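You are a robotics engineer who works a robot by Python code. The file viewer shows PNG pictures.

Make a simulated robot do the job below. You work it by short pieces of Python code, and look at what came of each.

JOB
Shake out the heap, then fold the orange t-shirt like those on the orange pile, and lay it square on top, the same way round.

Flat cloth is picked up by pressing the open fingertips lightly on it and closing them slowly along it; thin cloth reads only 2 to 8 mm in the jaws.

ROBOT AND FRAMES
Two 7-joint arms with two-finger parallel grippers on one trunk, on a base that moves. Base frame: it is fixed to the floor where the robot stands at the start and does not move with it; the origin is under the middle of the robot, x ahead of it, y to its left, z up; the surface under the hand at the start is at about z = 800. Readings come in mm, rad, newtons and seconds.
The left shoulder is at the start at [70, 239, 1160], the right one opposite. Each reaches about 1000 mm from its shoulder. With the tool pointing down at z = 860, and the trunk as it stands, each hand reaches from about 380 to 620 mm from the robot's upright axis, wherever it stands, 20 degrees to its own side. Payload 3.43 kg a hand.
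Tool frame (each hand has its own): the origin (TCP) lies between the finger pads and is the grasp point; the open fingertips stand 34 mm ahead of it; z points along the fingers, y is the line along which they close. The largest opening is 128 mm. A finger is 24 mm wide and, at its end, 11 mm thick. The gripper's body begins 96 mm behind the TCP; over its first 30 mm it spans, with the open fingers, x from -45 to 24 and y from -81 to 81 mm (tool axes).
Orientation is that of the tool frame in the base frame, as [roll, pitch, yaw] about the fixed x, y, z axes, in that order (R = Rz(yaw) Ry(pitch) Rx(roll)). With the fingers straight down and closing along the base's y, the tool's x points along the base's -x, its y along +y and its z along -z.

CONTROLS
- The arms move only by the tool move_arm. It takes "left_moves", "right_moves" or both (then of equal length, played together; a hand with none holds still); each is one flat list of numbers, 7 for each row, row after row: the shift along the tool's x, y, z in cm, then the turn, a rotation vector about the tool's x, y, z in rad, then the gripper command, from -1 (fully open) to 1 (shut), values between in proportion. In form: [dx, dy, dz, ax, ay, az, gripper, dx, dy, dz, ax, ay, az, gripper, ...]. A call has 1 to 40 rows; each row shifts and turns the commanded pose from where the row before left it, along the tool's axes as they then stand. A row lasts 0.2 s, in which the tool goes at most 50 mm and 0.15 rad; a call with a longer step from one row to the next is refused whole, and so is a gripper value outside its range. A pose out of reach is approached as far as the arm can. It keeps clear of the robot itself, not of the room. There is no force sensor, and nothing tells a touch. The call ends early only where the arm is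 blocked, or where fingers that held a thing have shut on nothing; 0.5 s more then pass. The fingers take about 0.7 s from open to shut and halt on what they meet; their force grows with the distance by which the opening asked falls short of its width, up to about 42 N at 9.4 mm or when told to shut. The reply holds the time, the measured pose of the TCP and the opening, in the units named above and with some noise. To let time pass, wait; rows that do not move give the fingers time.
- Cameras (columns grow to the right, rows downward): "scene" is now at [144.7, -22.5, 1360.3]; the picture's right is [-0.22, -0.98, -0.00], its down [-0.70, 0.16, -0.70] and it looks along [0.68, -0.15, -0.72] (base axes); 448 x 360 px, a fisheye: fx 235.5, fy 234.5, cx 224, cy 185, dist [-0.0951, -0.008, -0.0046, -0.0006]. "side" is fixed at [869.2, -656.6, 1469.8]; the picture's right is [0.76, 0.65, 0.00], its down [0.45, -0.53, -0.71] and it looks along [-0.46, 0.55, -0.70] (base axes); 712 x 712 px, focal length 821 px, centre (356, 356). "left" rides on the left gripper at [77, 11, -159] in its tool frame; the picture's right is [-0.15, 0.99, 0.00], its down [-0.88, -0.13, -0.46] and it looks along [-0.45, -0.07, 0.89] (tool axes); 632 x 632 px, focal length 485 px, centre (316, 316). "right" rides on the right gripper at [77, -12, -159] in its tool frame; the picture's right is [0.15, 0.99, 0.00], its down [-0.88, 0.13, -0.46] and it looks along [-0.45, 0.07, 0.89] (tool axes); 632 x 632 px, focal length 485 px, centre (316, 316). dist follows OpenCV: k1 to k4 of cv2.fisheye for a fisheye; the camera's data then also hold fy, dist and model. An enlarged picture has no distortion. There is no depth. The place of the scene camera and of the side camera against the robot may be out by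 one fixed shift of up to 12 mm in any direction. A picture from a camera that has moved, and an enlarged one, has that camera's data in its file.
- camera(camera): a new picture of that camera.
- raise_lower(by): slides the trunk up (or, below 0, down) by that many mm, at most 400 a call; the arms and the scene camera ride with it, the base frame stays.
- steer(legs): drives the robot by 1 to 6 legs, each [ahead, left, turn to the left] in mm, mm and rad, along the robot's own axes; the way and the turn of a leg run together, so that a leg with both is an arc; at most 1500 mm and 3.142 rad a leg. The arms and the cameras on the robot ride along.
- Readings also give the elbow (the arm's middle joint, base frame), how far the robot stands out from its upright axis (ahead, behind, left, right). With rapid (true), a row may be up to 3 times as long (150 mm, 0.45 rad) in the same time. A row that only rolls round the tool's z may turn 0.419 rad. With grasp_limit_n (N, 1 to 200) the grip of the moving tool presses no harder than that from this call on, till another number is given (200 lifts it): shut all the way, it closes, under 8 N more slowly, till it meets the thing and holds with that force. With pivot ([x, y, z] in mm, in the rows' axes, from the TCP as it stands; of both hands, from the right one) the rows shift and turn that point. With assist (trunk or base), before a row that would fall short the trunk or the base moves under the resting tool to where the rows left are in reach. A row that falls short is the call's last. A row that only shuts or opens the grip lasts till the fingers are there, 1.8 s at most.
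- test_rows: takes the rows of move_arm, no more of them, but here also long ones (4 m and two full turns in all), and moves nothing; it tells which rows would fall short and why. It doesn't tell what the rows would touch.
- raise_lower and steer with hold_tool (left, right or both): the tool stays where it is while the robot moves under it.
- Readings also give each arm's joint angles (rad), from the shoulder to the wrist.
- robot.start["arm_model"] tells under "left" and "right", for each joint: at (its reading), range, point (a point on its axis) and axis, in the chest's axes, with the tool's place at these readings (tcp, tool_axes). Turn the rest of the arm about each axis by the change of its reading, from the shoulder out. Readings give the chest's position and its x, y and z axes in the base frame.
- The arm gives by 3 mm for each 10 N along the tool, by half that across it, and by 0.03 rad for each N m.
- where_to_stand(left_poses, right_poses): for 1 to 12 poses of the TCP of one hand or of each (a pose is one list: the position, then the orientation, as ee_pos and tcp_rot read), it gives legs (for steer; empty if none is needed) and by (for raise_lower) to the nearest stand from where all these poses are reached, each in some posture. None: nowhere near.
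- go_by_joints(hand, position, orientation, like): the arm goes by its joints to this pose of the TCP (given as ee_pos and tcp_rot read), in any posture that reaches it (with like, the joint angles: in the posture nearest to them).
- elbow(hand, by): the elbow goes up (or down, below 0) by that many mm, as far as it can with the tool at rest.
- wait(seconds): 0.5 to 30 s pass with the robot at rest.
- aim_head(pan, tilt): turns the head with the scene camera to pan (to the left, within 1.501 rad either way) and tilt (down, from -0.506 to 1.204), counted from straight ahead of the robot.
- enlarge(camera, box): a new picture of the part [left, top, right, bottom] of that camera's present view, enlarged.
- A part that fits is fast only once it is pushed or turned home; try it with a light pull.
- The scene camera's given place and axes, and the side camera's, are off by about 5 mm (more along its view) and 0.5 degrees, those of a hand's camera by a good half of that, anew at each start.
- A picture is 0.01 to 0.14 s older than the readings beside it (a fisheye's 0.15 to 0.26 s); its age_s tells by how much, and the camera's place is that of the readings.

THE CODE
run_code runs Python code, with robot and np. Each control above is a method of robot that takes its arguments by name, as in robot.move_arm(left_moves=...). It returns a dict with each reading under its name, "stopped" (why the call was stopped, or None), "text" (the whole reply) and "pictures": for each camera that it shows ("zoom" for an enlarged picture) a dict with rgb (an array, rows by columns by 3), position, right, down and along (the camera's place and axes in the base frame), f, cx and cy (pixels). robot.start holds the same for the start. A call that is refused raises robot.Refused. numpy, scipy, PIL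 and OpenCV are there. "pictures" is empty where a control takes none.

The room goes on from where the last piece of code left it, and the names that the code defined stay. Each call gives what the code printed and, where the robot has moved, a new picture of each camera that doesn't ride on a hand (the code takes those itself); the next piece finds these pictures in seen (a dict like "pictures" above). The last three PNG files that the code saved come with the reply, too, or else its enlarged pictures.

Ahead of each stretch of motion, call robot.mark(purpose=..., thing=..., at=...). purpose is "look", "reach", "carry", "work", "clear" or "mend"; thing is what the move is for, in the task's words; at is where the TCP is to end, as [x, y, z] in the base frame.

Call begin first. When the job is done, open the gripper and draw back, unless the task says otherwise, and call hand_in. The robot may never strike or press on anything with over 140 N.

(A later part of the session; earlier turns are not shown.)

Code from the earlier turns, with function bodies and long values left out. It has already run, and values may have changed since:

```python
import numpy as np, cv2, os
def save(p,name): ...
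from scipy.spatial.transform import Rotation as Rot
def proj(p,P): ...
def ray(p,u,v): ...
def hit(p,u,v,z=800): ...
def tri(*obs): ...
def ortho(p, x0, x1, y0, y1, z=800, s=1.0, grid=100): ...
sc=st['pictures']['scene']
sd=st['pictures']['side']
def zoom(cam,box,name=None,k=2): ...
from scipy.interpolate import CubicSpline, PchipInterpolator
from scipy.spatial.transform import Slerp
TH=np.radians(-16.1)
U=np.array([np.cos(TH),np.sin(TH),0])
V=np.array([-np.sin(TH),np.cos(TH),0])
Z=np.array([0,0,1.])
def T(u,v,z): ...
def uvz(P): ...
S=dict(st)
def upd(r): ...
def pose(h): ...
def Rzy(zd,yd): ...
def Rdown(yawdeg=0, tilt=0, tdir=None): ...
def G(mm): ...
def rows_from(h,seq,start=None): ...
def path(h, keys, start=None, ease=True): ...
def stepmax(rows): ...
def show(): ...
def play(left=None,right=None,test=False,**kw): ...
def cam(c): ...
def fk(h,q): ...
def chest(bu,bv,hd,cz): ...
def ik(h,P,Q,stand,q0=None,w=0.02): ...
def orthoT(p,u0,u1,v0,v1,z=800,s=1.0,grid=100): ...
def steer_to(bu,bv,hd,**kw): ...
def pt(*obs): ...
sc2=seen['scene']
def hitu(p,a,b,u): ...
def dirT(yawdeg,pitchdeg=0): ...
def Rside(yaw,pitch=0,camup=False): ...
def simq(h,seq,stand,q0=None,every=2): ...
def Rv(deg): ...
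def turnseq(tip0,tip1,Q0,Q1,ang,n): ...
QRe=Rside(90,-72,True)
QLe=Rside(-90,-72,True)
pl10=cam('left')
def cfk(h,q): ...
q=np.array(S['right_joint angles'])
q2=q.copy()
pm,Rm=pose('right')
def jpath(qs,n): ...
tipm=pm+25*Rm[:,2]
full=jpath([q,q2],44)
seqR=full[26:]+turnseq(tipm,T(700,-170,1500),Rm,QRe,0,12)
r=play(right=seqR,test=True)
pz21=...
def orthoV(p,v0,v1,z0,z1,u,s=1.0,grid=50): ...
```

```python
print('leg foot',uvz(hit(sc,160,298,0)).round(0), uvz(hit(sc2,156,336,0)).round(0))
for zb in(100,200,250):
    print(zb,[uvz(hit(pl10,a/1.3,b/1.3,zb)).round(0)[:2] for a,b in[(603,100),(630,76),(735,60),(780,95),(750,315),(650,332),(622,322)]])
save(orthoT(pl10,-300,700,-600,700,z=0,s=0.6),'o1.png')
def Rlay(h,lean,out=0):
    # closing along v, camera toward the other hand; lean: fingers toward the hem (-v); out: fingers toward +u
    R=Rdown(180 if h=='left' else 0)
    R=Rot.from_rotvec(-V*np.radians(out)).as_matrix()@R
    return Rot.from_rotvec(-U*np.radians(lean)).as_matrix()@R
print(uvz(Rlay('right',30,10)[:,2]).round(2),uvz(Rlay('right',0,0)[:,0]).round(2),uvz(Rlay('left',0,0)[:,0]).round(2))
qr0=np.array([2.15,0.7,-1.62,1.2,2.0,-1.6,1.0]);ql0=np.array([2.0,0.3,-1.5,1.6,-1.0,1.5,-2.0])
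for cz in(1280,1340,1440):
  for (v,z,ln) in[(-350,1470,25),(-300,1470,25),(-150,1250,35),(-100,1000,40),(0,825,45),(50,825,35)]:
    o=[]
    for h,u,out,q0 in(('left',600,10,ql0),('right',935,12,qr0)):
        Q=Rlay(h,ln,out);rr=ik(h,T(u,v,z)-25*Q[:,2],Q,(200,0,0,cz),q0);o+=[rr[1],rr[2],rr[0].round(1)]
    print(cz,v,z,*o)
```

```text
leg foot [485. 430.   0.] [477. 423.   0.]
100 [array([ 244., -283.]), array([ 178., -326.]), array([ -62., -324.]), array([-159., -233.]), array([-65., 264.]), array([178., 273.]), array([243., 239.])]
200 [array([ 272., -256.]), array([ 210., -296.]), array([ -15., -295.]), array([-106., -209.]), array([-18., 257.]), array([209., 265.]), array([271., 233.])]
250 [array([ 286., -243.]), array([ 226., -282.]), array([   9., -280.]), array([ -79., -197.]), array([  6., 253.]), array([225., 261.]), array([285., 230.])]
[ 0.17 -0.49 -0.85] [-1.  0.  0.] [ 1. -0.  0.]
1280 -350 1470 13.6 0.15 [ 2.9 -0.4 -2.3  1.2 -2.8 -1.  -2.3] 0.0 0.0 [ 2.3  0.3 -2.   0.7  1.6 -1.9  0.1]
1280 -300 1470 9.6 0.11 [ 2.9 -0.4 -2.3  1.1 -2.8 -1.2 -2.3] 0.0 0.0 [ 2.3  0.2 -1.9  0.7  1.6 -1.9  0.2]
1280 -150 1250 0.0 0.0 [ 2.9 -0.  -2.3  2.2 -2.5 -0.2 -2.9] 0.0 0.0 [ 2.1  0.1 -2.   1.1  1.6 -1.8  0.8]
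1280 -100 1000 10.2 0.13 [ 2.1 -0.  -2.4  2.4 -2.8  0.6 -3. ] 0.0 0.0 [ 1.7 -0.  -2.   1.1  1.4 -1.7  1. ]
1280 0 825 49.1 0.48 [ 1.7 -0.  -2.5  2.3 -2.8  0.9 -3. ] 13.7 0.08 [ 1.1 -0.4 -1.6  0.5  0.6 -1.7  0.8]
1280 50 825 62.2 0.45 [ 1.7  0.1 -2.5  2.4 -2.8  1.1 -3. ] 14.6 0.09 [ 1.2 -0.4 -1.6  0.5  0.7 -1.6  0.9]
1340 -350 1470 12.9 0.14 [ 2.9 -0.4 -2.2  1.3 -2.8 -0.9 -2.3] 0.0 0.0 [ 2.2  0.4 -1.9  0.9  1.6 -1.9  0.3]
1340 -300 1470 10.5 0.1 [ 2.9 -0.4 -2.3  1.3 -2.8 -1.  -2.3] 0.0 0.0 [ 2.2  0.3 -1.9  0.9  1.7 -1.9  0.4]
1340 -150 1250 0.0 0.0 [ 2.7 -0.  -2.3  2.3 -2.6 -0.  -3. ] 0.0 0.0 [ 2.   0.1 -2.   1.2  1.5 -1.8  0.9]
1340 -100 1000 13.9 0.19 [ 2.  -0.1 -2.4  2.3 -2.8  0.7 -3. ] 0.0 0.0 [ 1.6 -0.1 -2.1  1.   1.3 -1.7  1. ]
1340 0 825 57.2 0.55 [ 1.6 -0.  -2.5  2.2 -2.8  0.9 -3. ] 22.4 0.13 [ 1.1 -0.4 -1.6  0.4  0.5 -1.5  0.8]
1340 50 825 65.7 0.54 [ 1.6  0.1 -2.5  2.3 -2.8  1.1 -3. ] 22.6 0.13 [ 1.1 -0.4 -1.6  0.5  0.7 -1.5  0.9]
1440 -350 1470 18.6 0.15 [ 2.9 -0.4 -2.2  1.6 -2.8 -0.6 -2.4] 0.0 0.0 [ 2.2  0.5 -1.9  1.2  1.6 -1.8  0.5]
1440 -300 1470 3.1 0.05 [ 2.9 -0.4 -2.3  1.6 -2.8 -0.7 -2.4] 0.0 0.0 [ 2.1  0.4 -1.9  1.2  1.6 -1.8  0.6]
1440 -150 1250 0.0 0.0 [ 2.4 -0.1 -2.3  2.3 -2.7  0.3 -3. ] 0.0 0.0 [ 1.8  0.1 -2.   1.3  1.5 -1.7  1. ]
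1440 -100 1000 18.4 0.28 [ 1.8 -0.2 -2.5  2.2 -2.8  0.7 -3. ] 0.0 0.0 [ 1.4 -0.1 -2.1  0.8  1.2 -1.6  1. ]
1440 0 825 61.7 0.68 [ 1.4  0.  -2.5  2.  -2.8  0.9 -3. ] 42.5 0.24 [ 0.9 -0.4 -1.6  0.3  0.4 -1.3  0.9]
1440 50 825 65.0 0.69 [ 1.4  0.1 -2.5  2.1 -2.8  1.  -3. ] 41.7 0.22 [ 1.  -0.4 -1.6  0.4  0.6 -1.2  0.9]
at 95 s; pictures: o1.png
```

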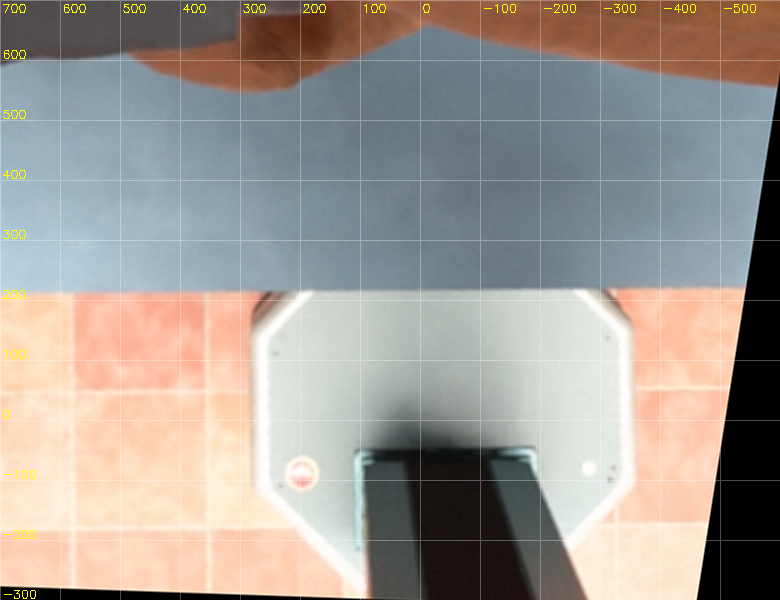

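```python
ql0=np.array([2.0,0.3,-1.5,1.6,-1.0,1.5,1.0])
for hd in(0,20):
 for cz in(1230,1330,1440):
  for (v,z,ln) in[(-350,1470,25),(-200,1470,25),(-100,1250,35),(0,1000,40),(50,825,45),(200,825,40)]:
    o=[]
    for h,u,out,q0 in(('left',600,10,ql0),('right',935,15,qr0)):
        Q=Rlay(h,ln,out);rr=ik(h,T(u,v,z)-25*Q[:,2],Q,(180,0,hd,cz),q0);o+=[rr[1],rr[2],rr[0].round(1)]
    print(hd,cz,v,z,*o)
```

```text
0 1230 -350 1470 5.5 0.03 [ 2.6 -0.4 -1.6  0.8 -0.7  1.4  1.4] 4.4 0.02 [ 2.2  0.1 -1.7  0.2  1.3 -1.9 -0.2]
0 1230 -200 1470 0.0 0.0 [ 2.4  0.  -1.3  1.3 -0.9  1.5  1.6] 10.4 0.06 [ 2.2 -0.1 -1.7  0.2  1.4 -1.9  0. ]
0 1230 -100 1250 0.0 0.0 [ 2.1  0.4 -1.4  2.1 -1.3  1.   1.9] 0.0 0.0 [ 2.1 -0.  -1.9  0.9  1.5 -1.9  0.7]
0 1230 0 1000 3.5 0.02 [ 1.4  0.7 -1.5  2.5 -2.   1.   1.9] 0.0 0.0 [ 1.7 -0.3 -2.1  0.7  1.5 -1.7  0.9]
0 1230 50 825 0.0 0.0 [ 0.9  0.9 -1.5  2.3 -2.3  0.7  1.5] 23.9 0.14 [ 1.2 -0.4 -1.6  0.6  0.6 -1.7  0.8]
0 1230 200 825 0.0 0.0 [ 1.2  1.2 -1.8  2.3 -1.9  0.5  1.1] 67.6 0.4 [ 1.2 -0.4 -1.6  0.8  0.7 -1.5  1. ]
0 1330 -350 1470 0.0 0.0 [ 2.4 -0.3 -1.5  1.1 -1.   1.3  1.6] 0.0 0.0 [ 2.2  0.4 -1.9  0.9  1.6 -1.8  0.3]
0 1330 -200 1470 0.0 0.0 [ 2.3  0.1 -1.4  1.6 -1.   1.3  1.7] 0.0 0.0 [ 2.2  0.1 -1.9  0.8  1.7 -1.9  0.4]
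0 1330 -100 1250 0.0 0.0 [ 2.   0.4 -1.6  2.3 -1.6  0.9  2.1] 0.0 0.0 [ 2.   0.  -2.   1.1  1.5 -1.8  0.8]
0 1330 0 1000 0.0 0.0 [ 1.1  0.7 -1.5  2.4 -2.2  1.   1.8] 0.0 0.0 [ 1.5 -0.3 -2.1  0.6  1.3 -1.6  0.9]
0 1330 50 825 0.0 0.0 [ 0.6  0.8 -1.4  2.1 -2.3  0.6  1.3] 36.3 0.21 [ 1.1 -0.4 -1.6  0.5  0.5 -1.5  0.9]
0 1330 200 825 0.0 0.0 [ 0.9  1.1 -1.8  2.1 -2.   0.4  1. ] 78.3 0.44 [ 1.1 -0.4 -1.6  0.7  0.6 -1.4  1. ]
0 1440 -350 1470 0.0 0.0 [ 2.2 -0.3 -1.5  1.4 -1.2  1.1  1.8] 0.0 0.0 [ 2.1  0.5 -1.9  1.2  1.5 -1.7  0.5]
0 1440 -200 1470 0.0 0.0 [ 2.2  0.1 -1.5  1.8 -1.2  1.1  1.9] 0.0 0.0 [ 2.1  0.2 -1.9  1.1  1.6 -1.8  0.7]
0 1440 -100 1250 0.0 0.0 [ 1.6  0.4 -1.5  2.3 -2.   1.1  2.1] 0.0 0.0 [ 1.8  0.  -2.   1.1  1.4 -1.7  1. ]
0 1440 0 1000 0.0 0.0 [ 0.8  0.7 -1.5  2.2 -2.4  0.9  1.6] 7.3 0.04 [ 1.2 -0.4 -1.6  0.4  0.6 -1.6  0.8]
0 1440 50 825 0.0 0.0 [ 0.5  0.7 -1.4  1.8 -2.2  0.4  1. ] 58.0 0.31 [ 0.9 -0.4 -1.6  0.4  0.4 -1.3  0.9]
0 1440 200 825 0.0 0.0 [ 0.7  1.  -1.7  1.8 -1.8  0.2  0.7] 99.4 0.51 [ 1.  -0.4 -1.6  0.6  0.5 -1.2  1. ]
20 1230 -350 1470 45.8 0.24 [ 2.7 -0.4 -1.6  1.1 -0.4  1.   1.2] 0.0 0.0 [ 2.6  0.6 -2.2  0.9  1.6 -2.   0.2]
20 1230 -200 1470 0.0 0.0 [ 2.5 -0.3 -1.3  1.  -0.7  1.5  1.2] 0.0 0.0 [ 2.5  0.4 -2.3  0.8  1.8 -2.   0.4]
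20 1230 -100 1250 0.0 0.0 [ 2.1  0.1 -1.5  1.9 -1.2  0.9  1.6] 0.0 0.0 [ 2.2  0.5 -2.   1.4  1.6 -1.9  0.9]
20 1230 0 1000 0.0 0.0 [ 1.5  0.4 -1.6  2.2 -1.8  0.9  1.6] 0.0 0.0 [ 1.8  0.2 -2.1  1.3  1.5 -1.8  1.2]
20 1230 50 825 0.0 0.0 [ 1.1  0.5 -1.7  2.1 -2.   0.7  1.3] 0.0 0.0 [ 1.4  0.  -2.1  0.8  1.3 -1.7  1.1]
20 1230 200 825 0.0 0.0 [ 1.2  0.8 -1.7  2.  -1.6  0.7  0.8] 18.2 0.11 [ 1.3 -0.4 -1.6  0.2  0.8 -1.6  0.9]
20 1330 -350 1470 41.7 0.2 [ 2.6 -0.4 -1.6  1.3 -0.6  0.9  1.3] 0.0 0.0 [ 2.5  0.9 -2.1  1.3  1.5 -2.   0.4]
20 1330 -200 1470 0.0 0.0 [ 2.4 -0.2 -1.4  1.3 -0.8  1.2  1.4] 0.0 0.0 [ 2.4  0.6 -2.   1.2  1.7 -2.   0.6]
20 1330 -100 1250 0.0 0.0 [ 1.8  0.1 -1.4  2.  -1.5  1.   1.8] 0.0 0.0 [ 2.1  0.5 -2.1  1.5  1.5 -1.8  1.1]
20 1330 0 1000 0.0 0.0 [ 1.3  0.4 -1.6  2.2 -2.   0.9  1.6] 0.0 0.0 [ 1.6  0.2 -2.   1.2  1.3 -1.8  1.2]
20 1330 50 825 0.0 0.0 [ 0.9  0.5 -1.6  1.9 -2.   0.6  1. ] 0.0 0.0 [ 1.2 -0.2 -2.2  0.3  1.3 -1.5  0.9]
20 1330 200 825 0.0 0.0 [ 1.1  0.7 -1.8  1.9 -1.7  0.6  0.7] 32.1 0.18 [ 1.2 -0.3 -1.6  0.2  0.8 -1.4  0.9]
20 1440 -350 1470 48.5 0.2 [ 2.4 -0.4 -1.6  1.5 -0.9  0.7  1.5] 0.0 0.0 [ 2.3  1.  -2.   1.5  1.4 -1.9  0.6]
20 1440 -200 1470 0.0 0.0 [ 2.2 -0.2 -1.4  1.6 -1.1  1.1  1.6] 0.0 0.0 [ 2.2  0.7 -2.   1.5  1.6 -1.9  0.8]
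20 1440 -100 1250 0.0 0.0 [ 1.7  0.  -1.7  2.1 -1.8  0.9  1.9] 0.0 0.0 [ 1.9  0.5 -2.1  1.5  1.4 -1.7  1.2]
20 1440 0 1000 0.0 0.0 [ 1.2  0.3 -1.9  2.  -2.2  0.7  1.6] 0.0 0.0 [ 1.4  0.2 -2.   1.   1.2 -1.6  1.2]
20 1440 50 825 0.0 0.0 [ 0.8  0.4 -1.7  1.6 -1.9  0.4  0.8] 22.7 0.13 [ 1.  -0.2 -1.7  0.2  0.7 -1.3  0.9]
20 1440 200 825 0.0 0.0 [ 0.9  0.6 -1.7  1.6 -1.6  0.5  0.4] 55.2 0.3 [ 1.  -0.3 -1.6  0.2  0.7 -1.2  1. ]
at 95 s; pictures: none, as the robot has not moved
```

```python
robot.mark(purpose='work',thing='shake out the orange t-shirt',at=[float(x) for x in T(700,177,1540)])
def two(c,half=169):
    return (c+half*V-25*QLe[:,2],QLe,1.0),(c-half*V-25*QRe[:,2],QRe,1.0)
cs=[T(700,-3,1525),T(690,0,1560)]
for k in range(3): cs+=[T(660,0,1610),T(660,0,1610),T(730,0,1515),T(730,0,1515)]
cs+=[T(705,0,1520),T(700,0,1520),T(700,0,1520)]
seqL=[two(c)[0] for c in cs];seqR=[two(c)[1] for c in cs]
r=play(left=seqL,right=seqR,test=True)
if 'every row is in reach' in r['text']:
    play(left=seqL,right=seqR,rapid=True);upd(robot.wait(seconds=1.5));show()
    pz21=zoom('scene',[70,30,290,260],'z1.png',k=2)
    pz22=zoom('scene',[118,35,228,105],'z2.png',k=2)
```

```text
{'left_moves': (np.float64(118.0), np.float64(0.005)), 'right_moves': (np.float64(118.0), np.float64(0.007))}
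every row is in reach
left err [ 7.7 -0.3 -4.1] 0.004
right err [ 1.1 -0.7 -0.7] 0.006
left uvz [ 706.   178.1 1540.6] z [-0.   -0.31 -0.95] y [-1. -0.  0.] open 2.6 elbow [ 495.  478. 1622.] q [ 2.1   0.65 -1.5   1.5  -0.97  1.72 -0.58]
right uvz [ 699.8 -177.2 1543.7] z [ 0.01  0.31 -0.95] y [1.   0.   0.01] open 2.6 elbow [ 484. -484. 1640.] q [ 2.18  0.69 -1.61  1.54  2.22 -1.66  2.54]
base uv [124.  -0.] head 0.6 chest z 1439.4 t 102.0 stopped None
at 103 s; pictures: scene, side, z1.png, z2.png
```

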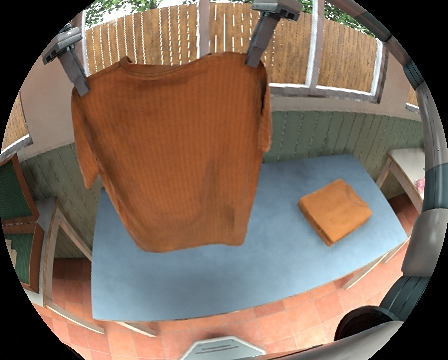

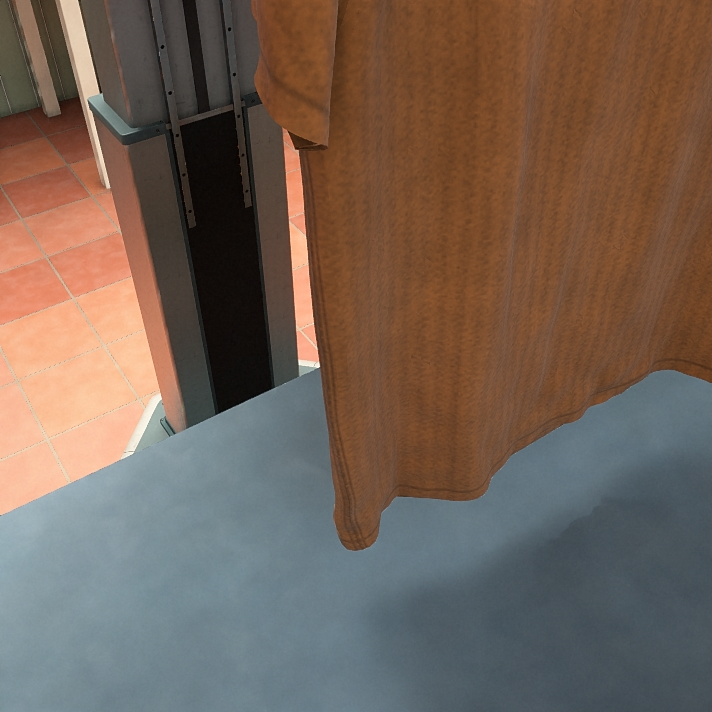

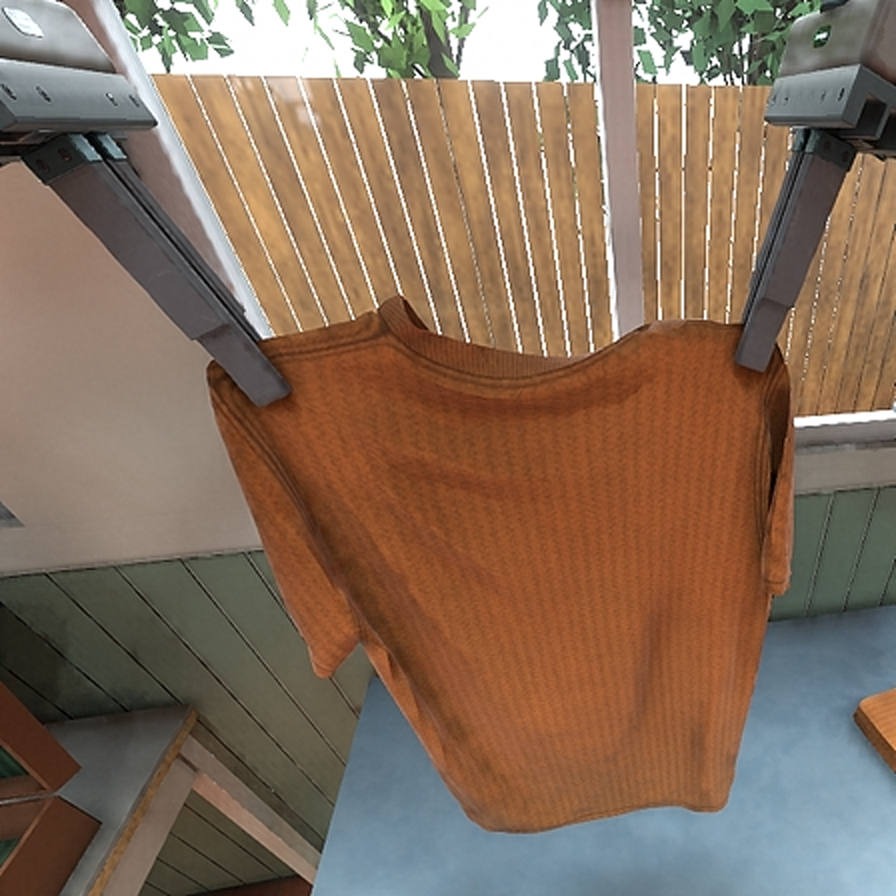

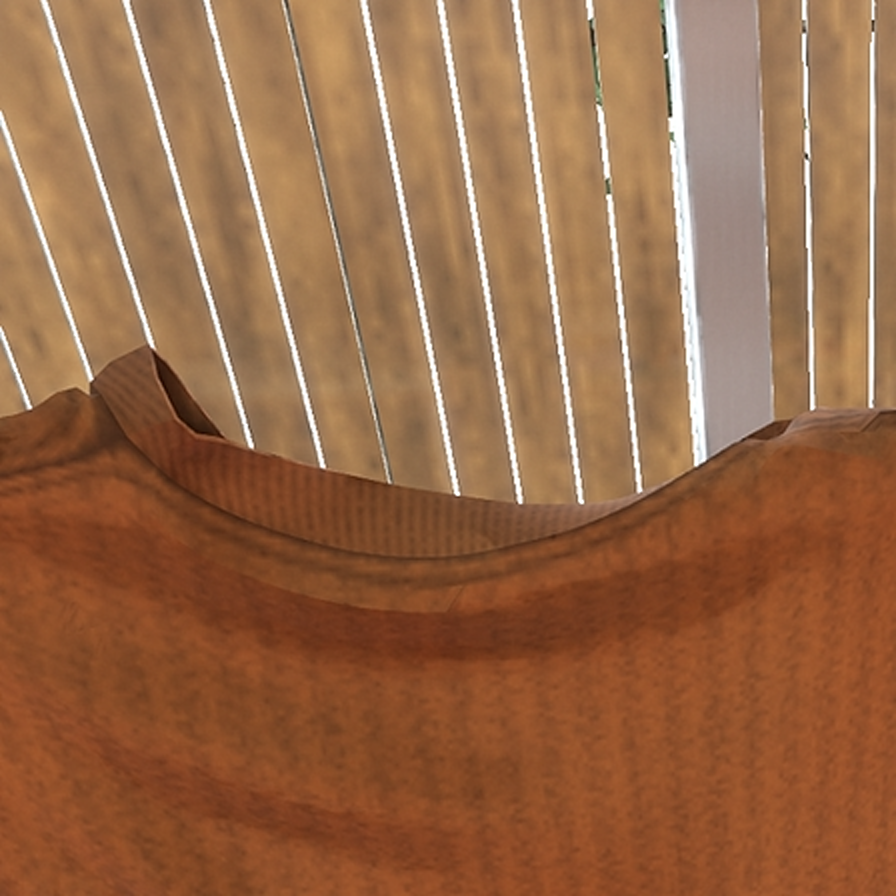

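```python
PS=13.5
A=dirT(PS);B=dirT(PS+90)
def F(a,b,z): return a*A+b*B+z*Z
def abz(P): P=np.asarray(P,float); return np.stack([P@A,P@B,P@Z],-1)
def orthoF(p,a0,a1,b0,b1,z=800,s=1.0,grid=50):
    q=dict(p)
    for k in('position','right','down','along'): q[k]=abz(p[k])
    return ortho(q,a0,a1,b0,b1,z,s,grid)
def steerF(a,b,hd,**kw):
    u,v,_=uvz(F(a,b,0));return steer_to(u,v,hd+PS,**kw)
def standF():
    b=S['robot x, y, heading'];u,v,_=uvz([b[0],b[1],0]);return (u,v,np.degrees(b[2]-TH),S['chest position'][2])
def mkstand(a,b,hd,cz):
    u,v,_=uvz(F(a,b,0));return (u,v,hd+PS,cz)
def show():
    for h in('left','right'):
        p,R=pose(h);print(h,'abz',abz(p).round(1),'z',abz(R[:,2]).round(2),'x',abz(R[:,0]).round(2),'open',S[h+'_opening'],'elbow',abz(S[h+'_elbow']).round(0),'q',np.round(S[h+'_joint angles'],2))
    b=S['robot x, y, heading'];print('base ab',abz([b[0],b[1],0]).round(0)[:2],'head',round(np.degrees(b[2]-TH)-PS,1),'chest z',S['chest position'][2],'t',S['clock'],'stopped',S['stopped'])
def RF(yaw=0,la=0,lb=0):
    # fingers down, yaw in F (0: closing along b, camera toward robot); fingers lean la deg toward +a, lb deg toward +b
    R=Rdown(yaw+PS);R=Rot.from_rotvec(-B*np.radians(la)).as_matrix()@R
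    return Rot.from_rotvec(A*np.radians(lb)).as_matrix()@R
print(abz(RF(0,20,-30)[:,2]).round(2))
# dry check of the whole sweep
for (bb,cz,b,z,ln) in[(-320,1440,-590,1490,15),(-320,1440,-440,1270,25),(70,1290,-50,1120,25),(70,1290,40,930,40),(70,1290,130,826,45)]:
    o=[]
    for h,a,yaw,out,q0 in(('left',576,180,12,ql0),('right',912,0,10,qr0)):
        Q=RF(yaw,out,-ln);rr=ik(h,F(a,b,z)-25*Q[:,2],Q,mkstand(165,bb,10,cz),q0);o+=[rr[1],rr[2],rr[0].round(1)]
    print(b,z,*o)
robot.mark(purpose='carry',thing='orange t-shirt, to lay it flat',at=[float(x) for x in F(576,-590,1510)])
r=steerF(165,-320,10);show()
```

```text
[ 0.34 -0.47 -0.81]
-590 1490 0.0 0.0 [ 2.3 -0.3 -1.5  1.4 -1.   1.3  1.6] 0.0 0.0 [ 2.2  0.6 -1.9  1.2  1.7 -1.8  0.6]
-440 1270 0.0 0.0 [ 1.9  0.1 -1.7  2.2 -1.7  1.   2.1] 0.0 0.0 [ 1.9  0.4 -1.9  1.4  1.5 -1.7  1. ]
-50 1120 0.0 0.0 [ 1.9  0.1 -1.7  2.2 -1.7  1.   2.1] 0.0 0.0 [ 1.9  0.4 -1.9  1.4  1.5 -1.7  1. ]
40 930 0.0 0.0 [ 1.2  0.5 -1.7  2.3 -2.3  0.9  1.8] 0.0 0.0 [ 1.5  0.  -2.   0.9  1.3 -1.7  1.1]
130 826 0.0 0.0 [ 0.8  0.7 -1.5  2.1 -2.2  0.7  1.3] 16.3 0.1 [ 1.2 -0.4 -1.6  0.2  0.7 -1.6  0.8]
left abz [ 710.9  -48.3 1540.6] z [ 0.05 -0.31 -0.95] x [ 0.15 -0.94  0.31] open 2.6 elbow [ 456.  214. 1622.] q [ 2.1   0.65 -1.5   1.5  -0.97  1.72 -0.58]
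right abz [ 760.4 -399.8 1543.7] z [-0.04  0.31 -0.95] x [-0.15  0.94  0.31] open 2.6 elbow [ 596. -737. 1640.] q [ 2.18  0.69 -1.61  1.54  2.22 -1.66  2.54]
base ab [ 161. -317.] head 9.8 chest z 1439.4 t 105.8 stopped None
at 106 s; pictures: scene, side
```

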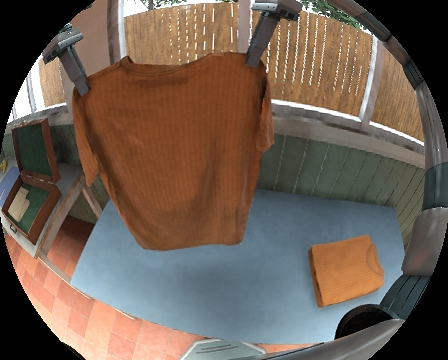

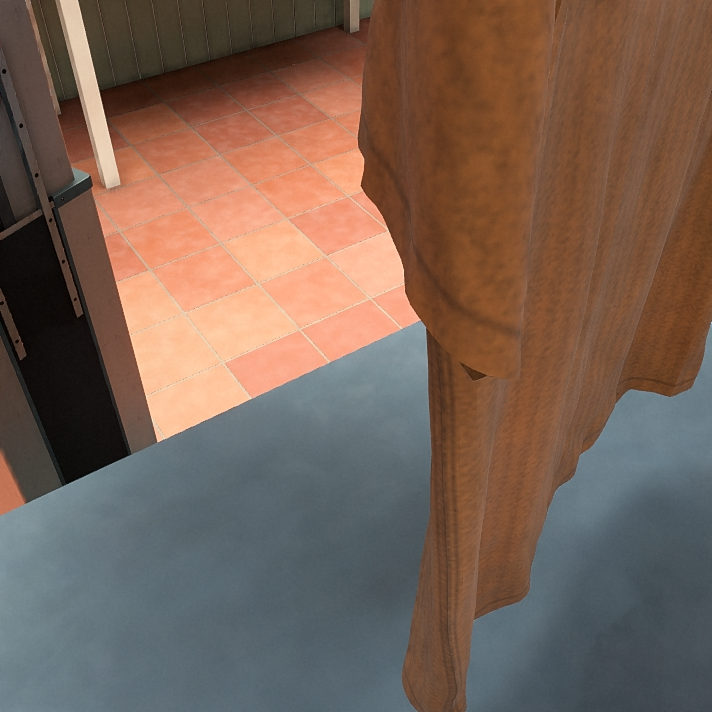

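```python
sc4=seen['scene'];uv=proj(sc4,sd['position']);print(uv,abz(sd['position']))
zoom('scene',[int(uv[0])-50,max(0,int(uv[1])-50),int(uv[0])+50,int(uv[1])+50],'z1.png',k=1)
pp1=zoom('scene',[300,222,392,314],'z2.png',k=2)
save(orthoF(pp1,400,800,-1080,-640,z=845,s=2),'o1.png')
```

```text
[321.00693178  74.5070559 ] [ 898.09055727 -616.49456684 1469.8       ]
at 108 s; pictures: z1.png, z2.png, o1.png
```

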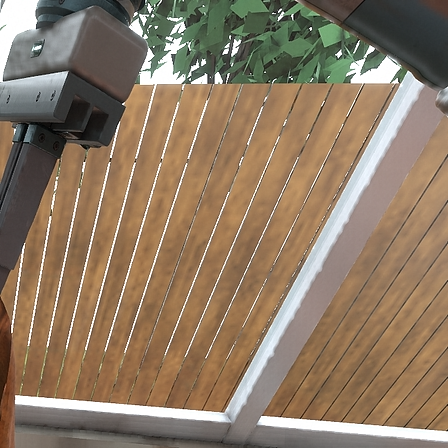

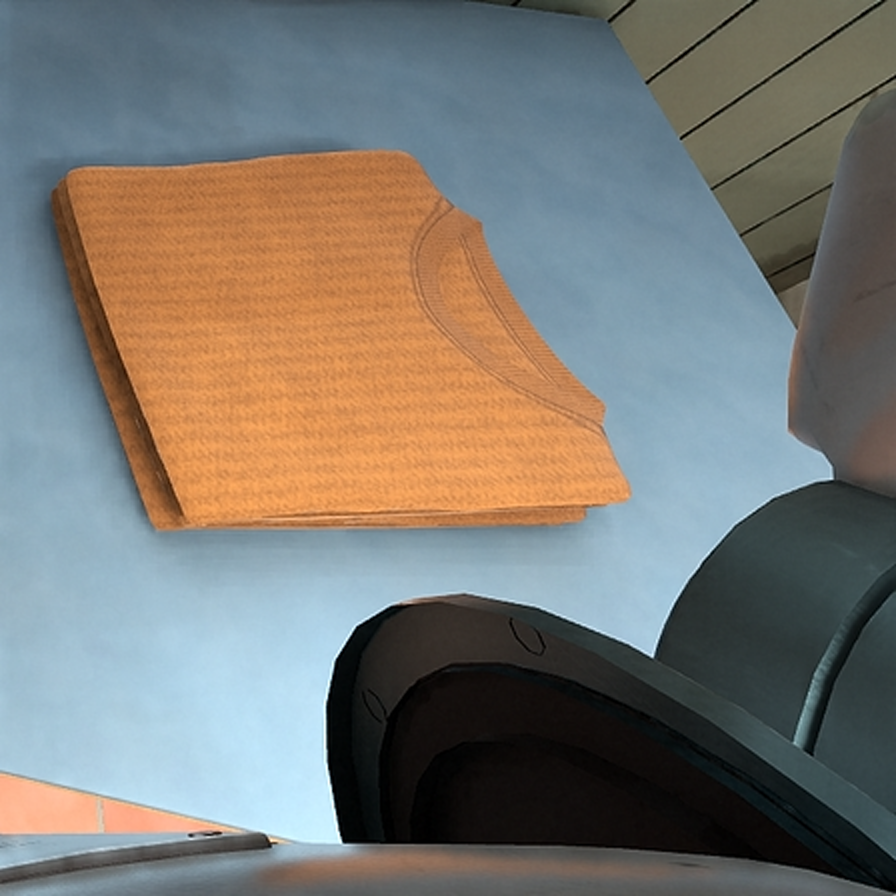

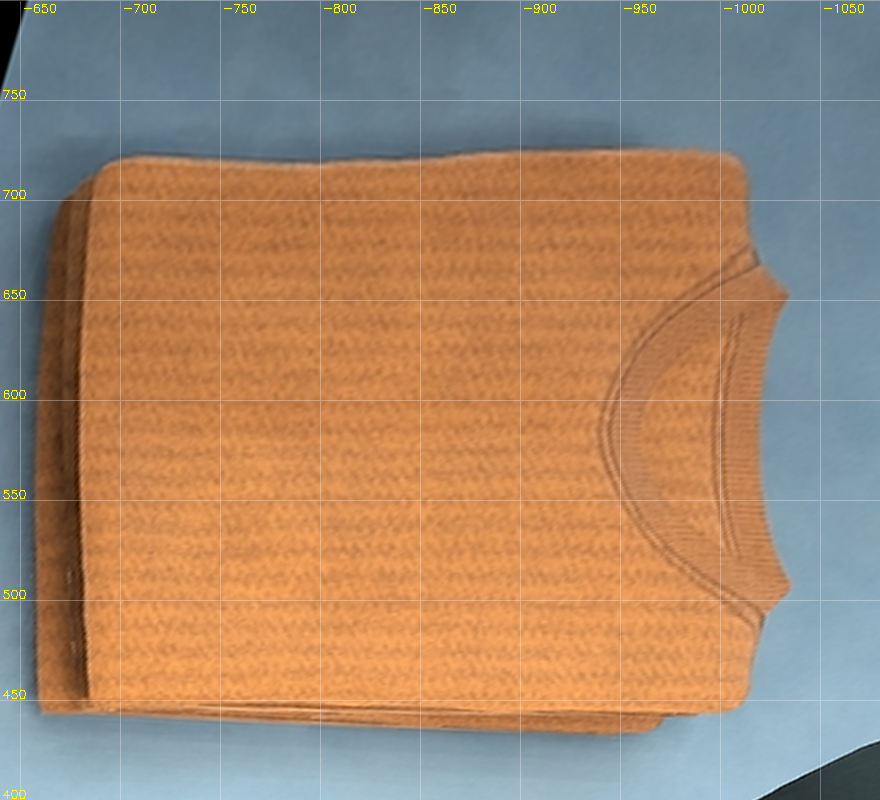

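```python
def tip(h):
    p,R=pose(h);return p+25*R[:,2]
def pairseq(keys,QL,QR,half=169):
    # keys: (n, centre abz, angle deg of right->left line in F); QL,QR: lists of orientations at the keys
    tl,tr=abz(tip('left')),abz(tip('right'));c0=(tl+tr)/2;d=tl-tr;h0=np.linalg.norm(d[:2])/2
    t=np.cumsum([0]+[k[0] for k in keys]).astype(float);tt=np.arange(1,int(t[-1])+1)
    X=np.array([[*c0,np.degrees(np.arctan2(d[1],d[0]))%360,h0,d[2]/2]]+[[*k[1],k[2],half,0] for k in keys])
    from scipy.interpolate import CubicHermiteSpline
    dd=PchipInterpolator(t,X).derivative()(t) if len(t)>2 else np.array([(X[1]-X[0])/t[1]]*2)
    dd[0]*=0.3;dd[-1]*=0.2
    XX=CubicHermiteSpline(t,X,dd)(tt);out=[]
    for h,Qs,sg in(('left',QL,1),('right',QR,-1)):
        RR=Slerp(t,Rot.from_matrix(np.array([pose(h)[1]]+Qs)))(tt).as_matrix()
        out.append([(F(x[0]+sg*x[4]*np.cos(np.radians(x[3])),x[1]+sg*x[4]*np.sin(np.radians(x[3])),x[2]+sg*x[5])-25*R[:,2],R,1.0) for x,R in zip(XX,RR)])
    return out
seqL,seqR=pairseq([(20,(738,-570,1515),180)],[RF(180,16,-15)],[RF(0,0,-15)])
r=play(left=seqL,right=seqR,test=True)
if 'every row is in reach' in r['text']:
    play(left=seqL,right=seqR);upd(robot.wait(seconds=1.0));show()
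    sc5=seen['scene']
    zoom('scene',[220,20,440,300],'z1.png',k=2)
```

```text
{'left_moves': (np.float64(38.4), np.float64(0.072)), 'right_moves': (np.float64(18.7), np.float64(0.075))}
left hand would fall short: row 19, 20 (row 19: the arm would meet the other arm; short by 12.0 mm and 0.052 rad; the last pose is in reach with the trunk moved by -50.0 mm; with assist the robot looks for a place from which the rows are in reach)
at 108 s; pictures: scene, side
```

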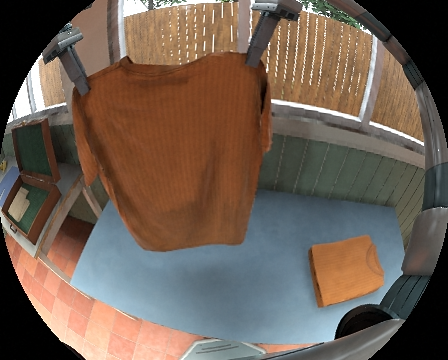

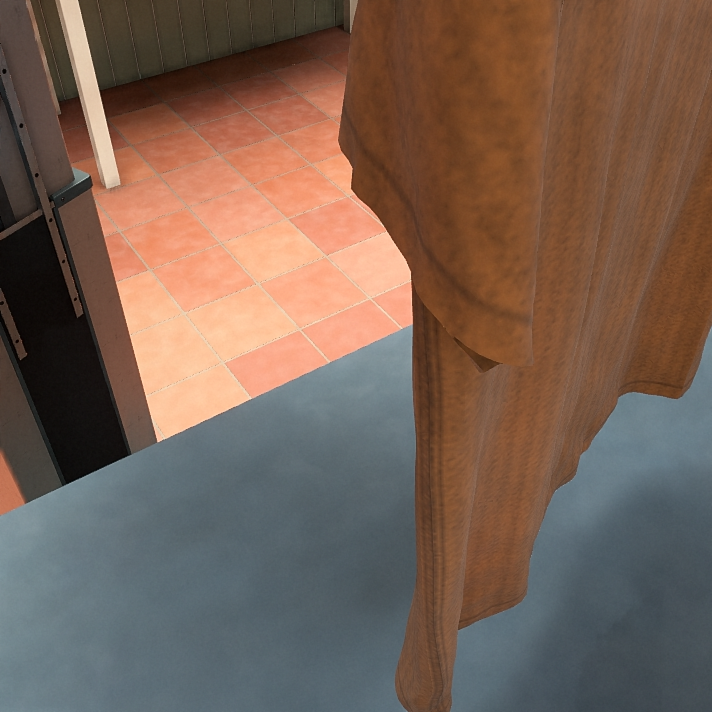

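```python
for b0,ll,lr,oa in[(-570,-35,-5,16),(-570,-40,0,5),(-540,-35,-5,10)]:
    seqL,seqR=pairseq([(20,(738,b0,1515),180),(12,(738,b0+150,1270),180)],[RF(180,oa,ll),RF(180,oa,ll)],[RF(0,0,lr),RF(0,5,lr-5)])
    print(b0,ll,lr);r=play(left=seqL,right=seqR,test=True)
```

```text
-570 -35 -5
{'left_moves': (np.float64(37.8), np.float64(0.076)), 'right_moves': (np.float64(34.1), np.float64(0.073))}
every row is in reach
-570 -40 0
{'left_moves': (np.float64(37.6), np.float64(0.075)), 'right_moves': (np.float64(34.1), np.float64(0.072))}
every row is in reach
-540 -35 -5
{'left_moves': (np.float64(35.7), np.float64(0.074)), 'right_moves': (np.float64(34.2), np.float64(0.073))}
every row is in reach
at 108 s; pictures: scene, side
```

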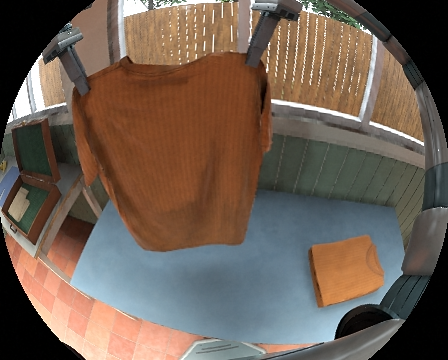

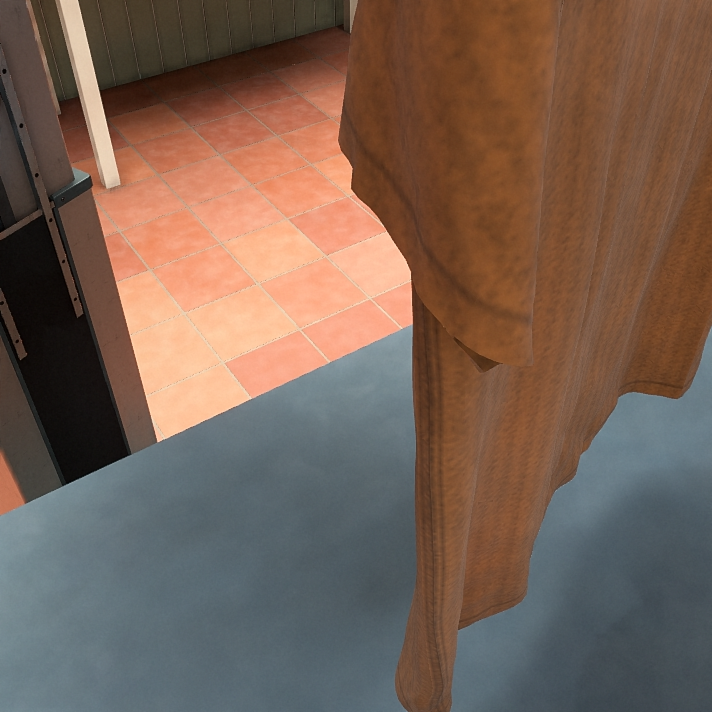

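```python
seqL,seqR=pairseq([(20,(738,-570,1510),180)],[RF(180,16,-35)],[RF(0,0,-5)])
play(left=seqL,right=seqR);upd(robot.wait(seconds=1.0));show()
sc5=seen['scene']
z_=zoom('scene',[200,20,440,320],'z1.png',k=2)
```

```text
left err [-6.1 -1.7  2.3] 0.006
right err [-0.7 -1.4  0.5] 0.003
left abz [ 556.2 -558.3 1531.8] z [ 0.27 -0.55 -0.79] x [0.96 0.15 0.22] open 2.6 elbow [ 419. -105. 1801.] q [ 2.61 -0.1  -1.72  1.76 -0.87  0.63  1.7 ]
right abz [ 906.7 -569.3 1535.2] z [-0.   -0.09 -1.  ] x [-1.    0.01  0.  ] open 2.6 elbow [ 614. -683. 1656.] q [ 2.2   0.55 -1.91  0.94  1.92 -1.93  0.52]
base ab [ 161. -317.] head 9.8 chest z 1439.6 t 115.1 stopped None
at 116 s; pictures: scene, side, z1.png
```

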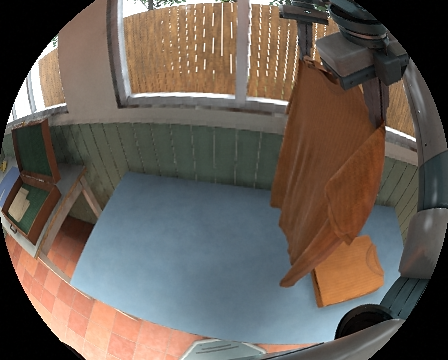

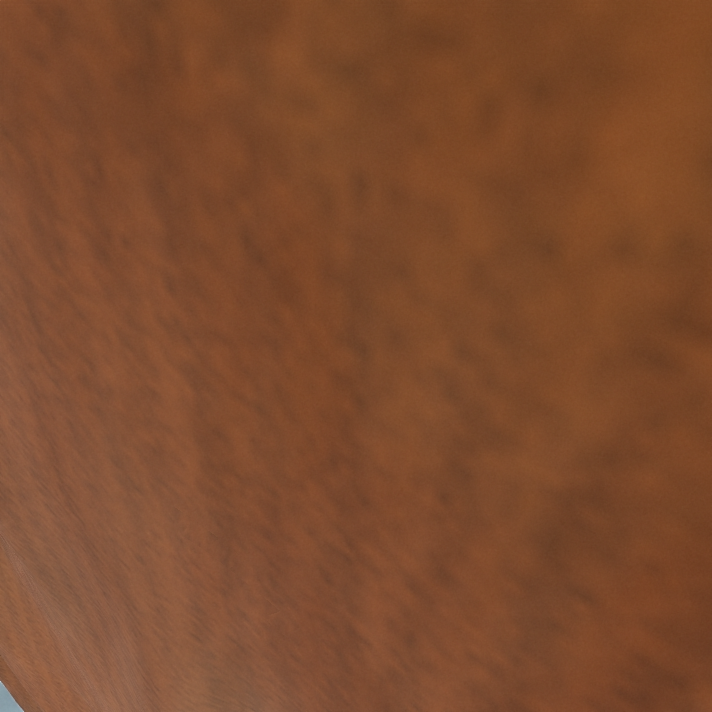

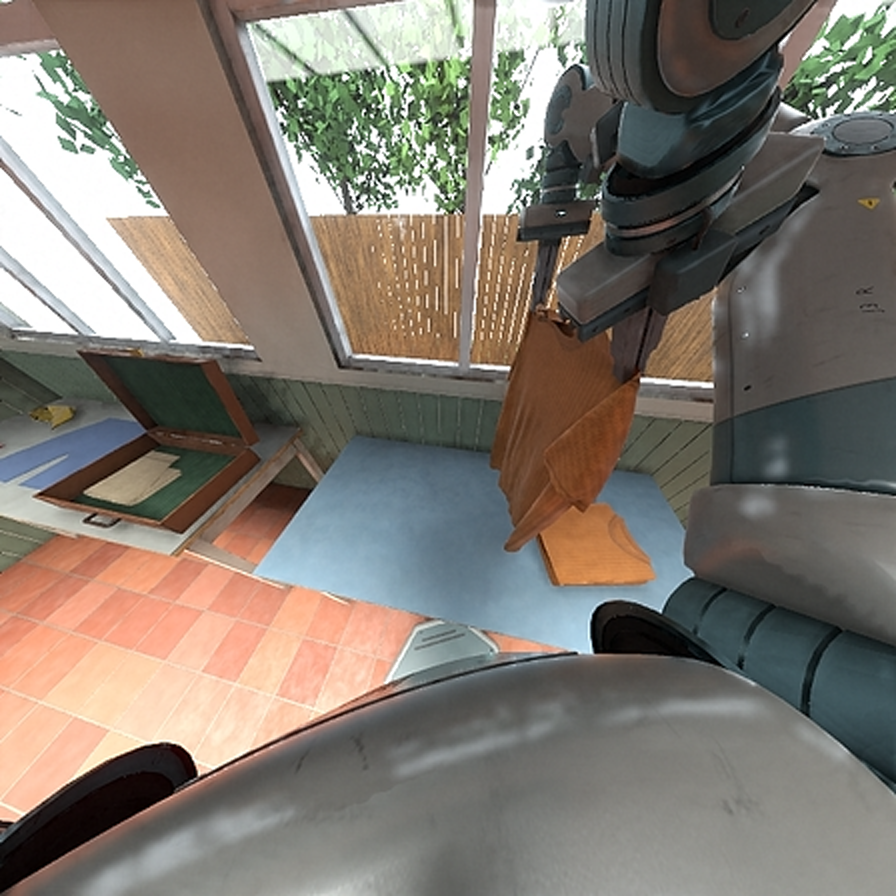

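```python
z_=zoom('scene',[290,50,370,130],'z1.png',k=2)
z_=zoom('scene',[255,180,365,300],'z2.png',k=2)
pl12=cam('left');save(pl12,'l.png')
```

```text
at 122 s; pictures: z1.png, z2.png, l.png
```

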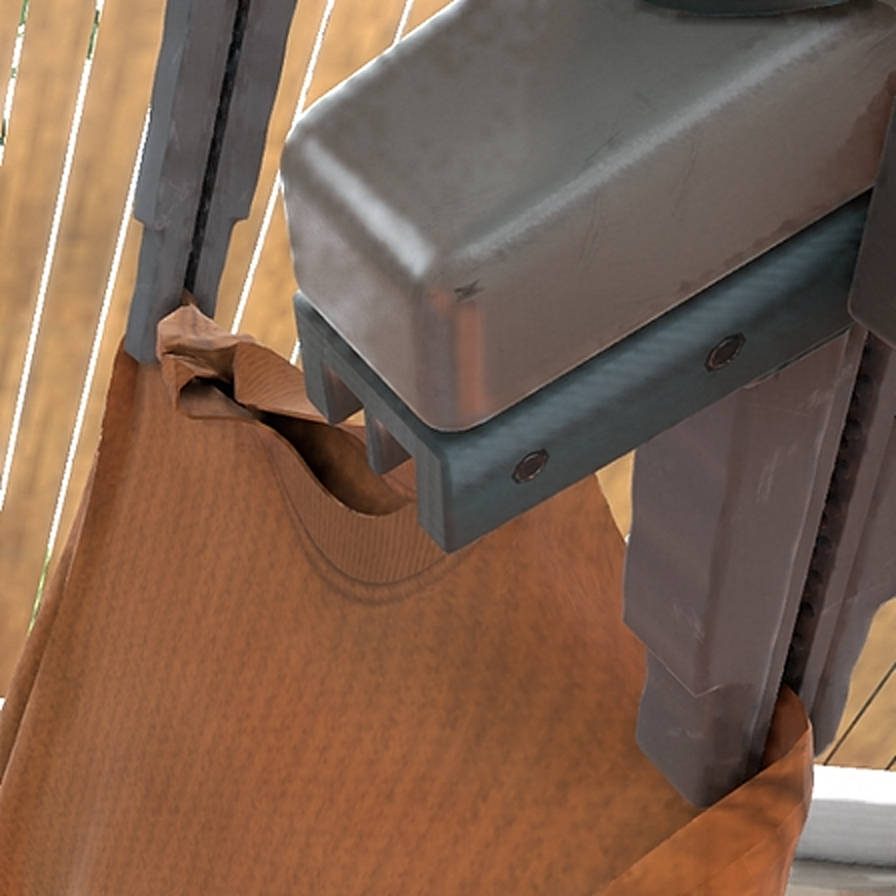

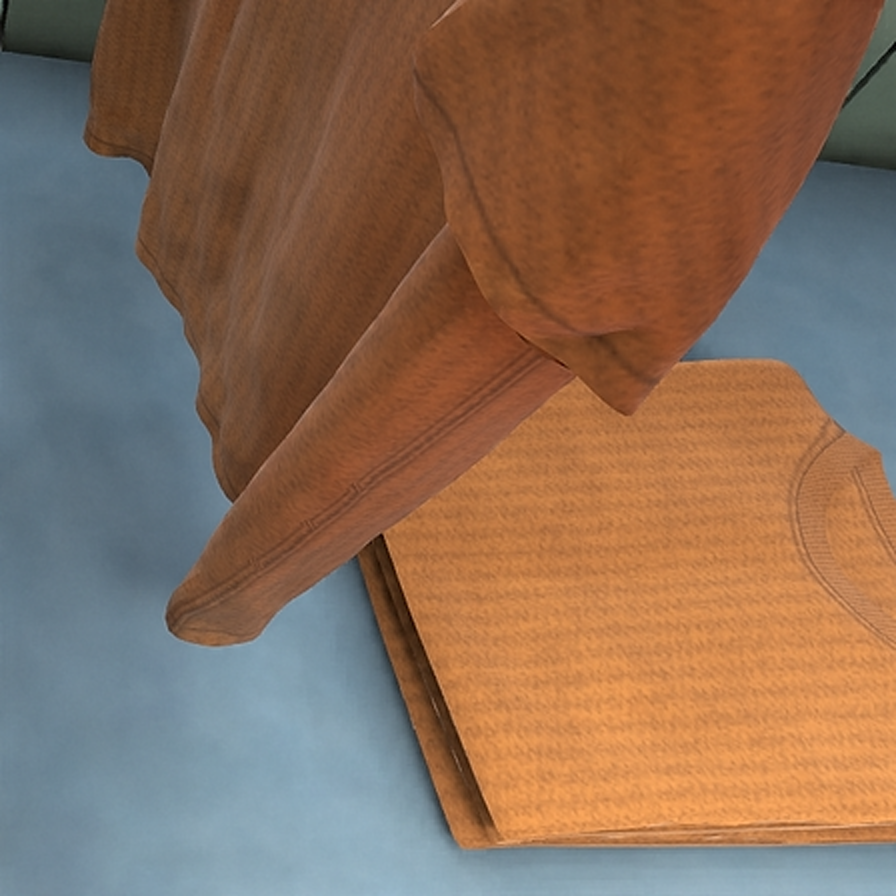

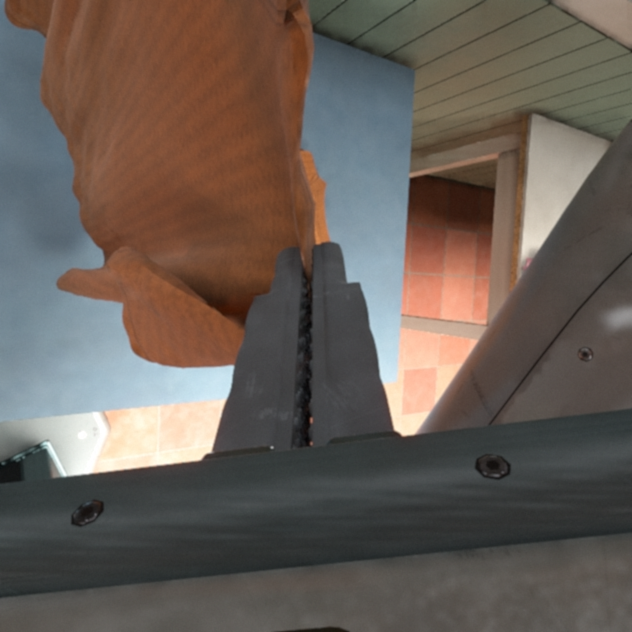

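```python
CMD={}
_pose_meas=lambda h:(np.array(S[h+'_ee_pos'],float),Rot.from_euler('xyz',S[h+'_tcp_rot']).as_matrix())
for ll in(-15,-25,-35):
    seqL,seqR=pairseq([(7,(738,-545,1505),180)],[RF(220,16,ll)],[RF(-35,0,0)],half=168)
    r=play(left=seqL,right=seqR,test=True)
    if 'every row is in reach' in r['text']: break
print(ll)
robot.mark(purpose='work',thing='lay the orange t-shirt flat, face down',at=[float(x) for x in F(570,120,840)])
play(left=seqL,right=seqR);upd(robot.wait(seconds=1.0));show()
z_=zoom('scene',[240,90,400,300],'z2.png',k=2)
pl12=cam('left');save(pl12,'l.png');pr12=cam('right');save(pr12,'r.png')
```

```text
{'left_moves': (np.float64(4.5), np.float64(0.098)), 'right_moves': (np.float64(5.0), np.float64(0.087))}
every row is in reach
-15
left err [ 0.1  0.4 -0. ] 0.007
right err [ 0.9  0.3 -0.1] 0.006
left abz [ 563.2 -538.4 1528.2] z [ 0.28 -0.25 -0.93] x [0.73 0.68 0.04] open 2.6 elbow [ 391. -159. 1809.] q [ 2.7  -0.21 -1.77  1.56 -0.67  0.99  2.15]
right abz [ 906.3 -544.6 1529.7] z [-0. -0. -1.] x [-0.82  0.57 -0.  ] open 2.6 elbow [ 613. -682. 1657.] q [ 2.21  0.55 -1.94  0.96  2.02 -1.87  1.15]
base ab [ 161. -317.] head 9.8 chest z 1439.7 t 128.8 stopped None
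at 129 s; pictures: scene, side, z2.png, l.png, r.png
```

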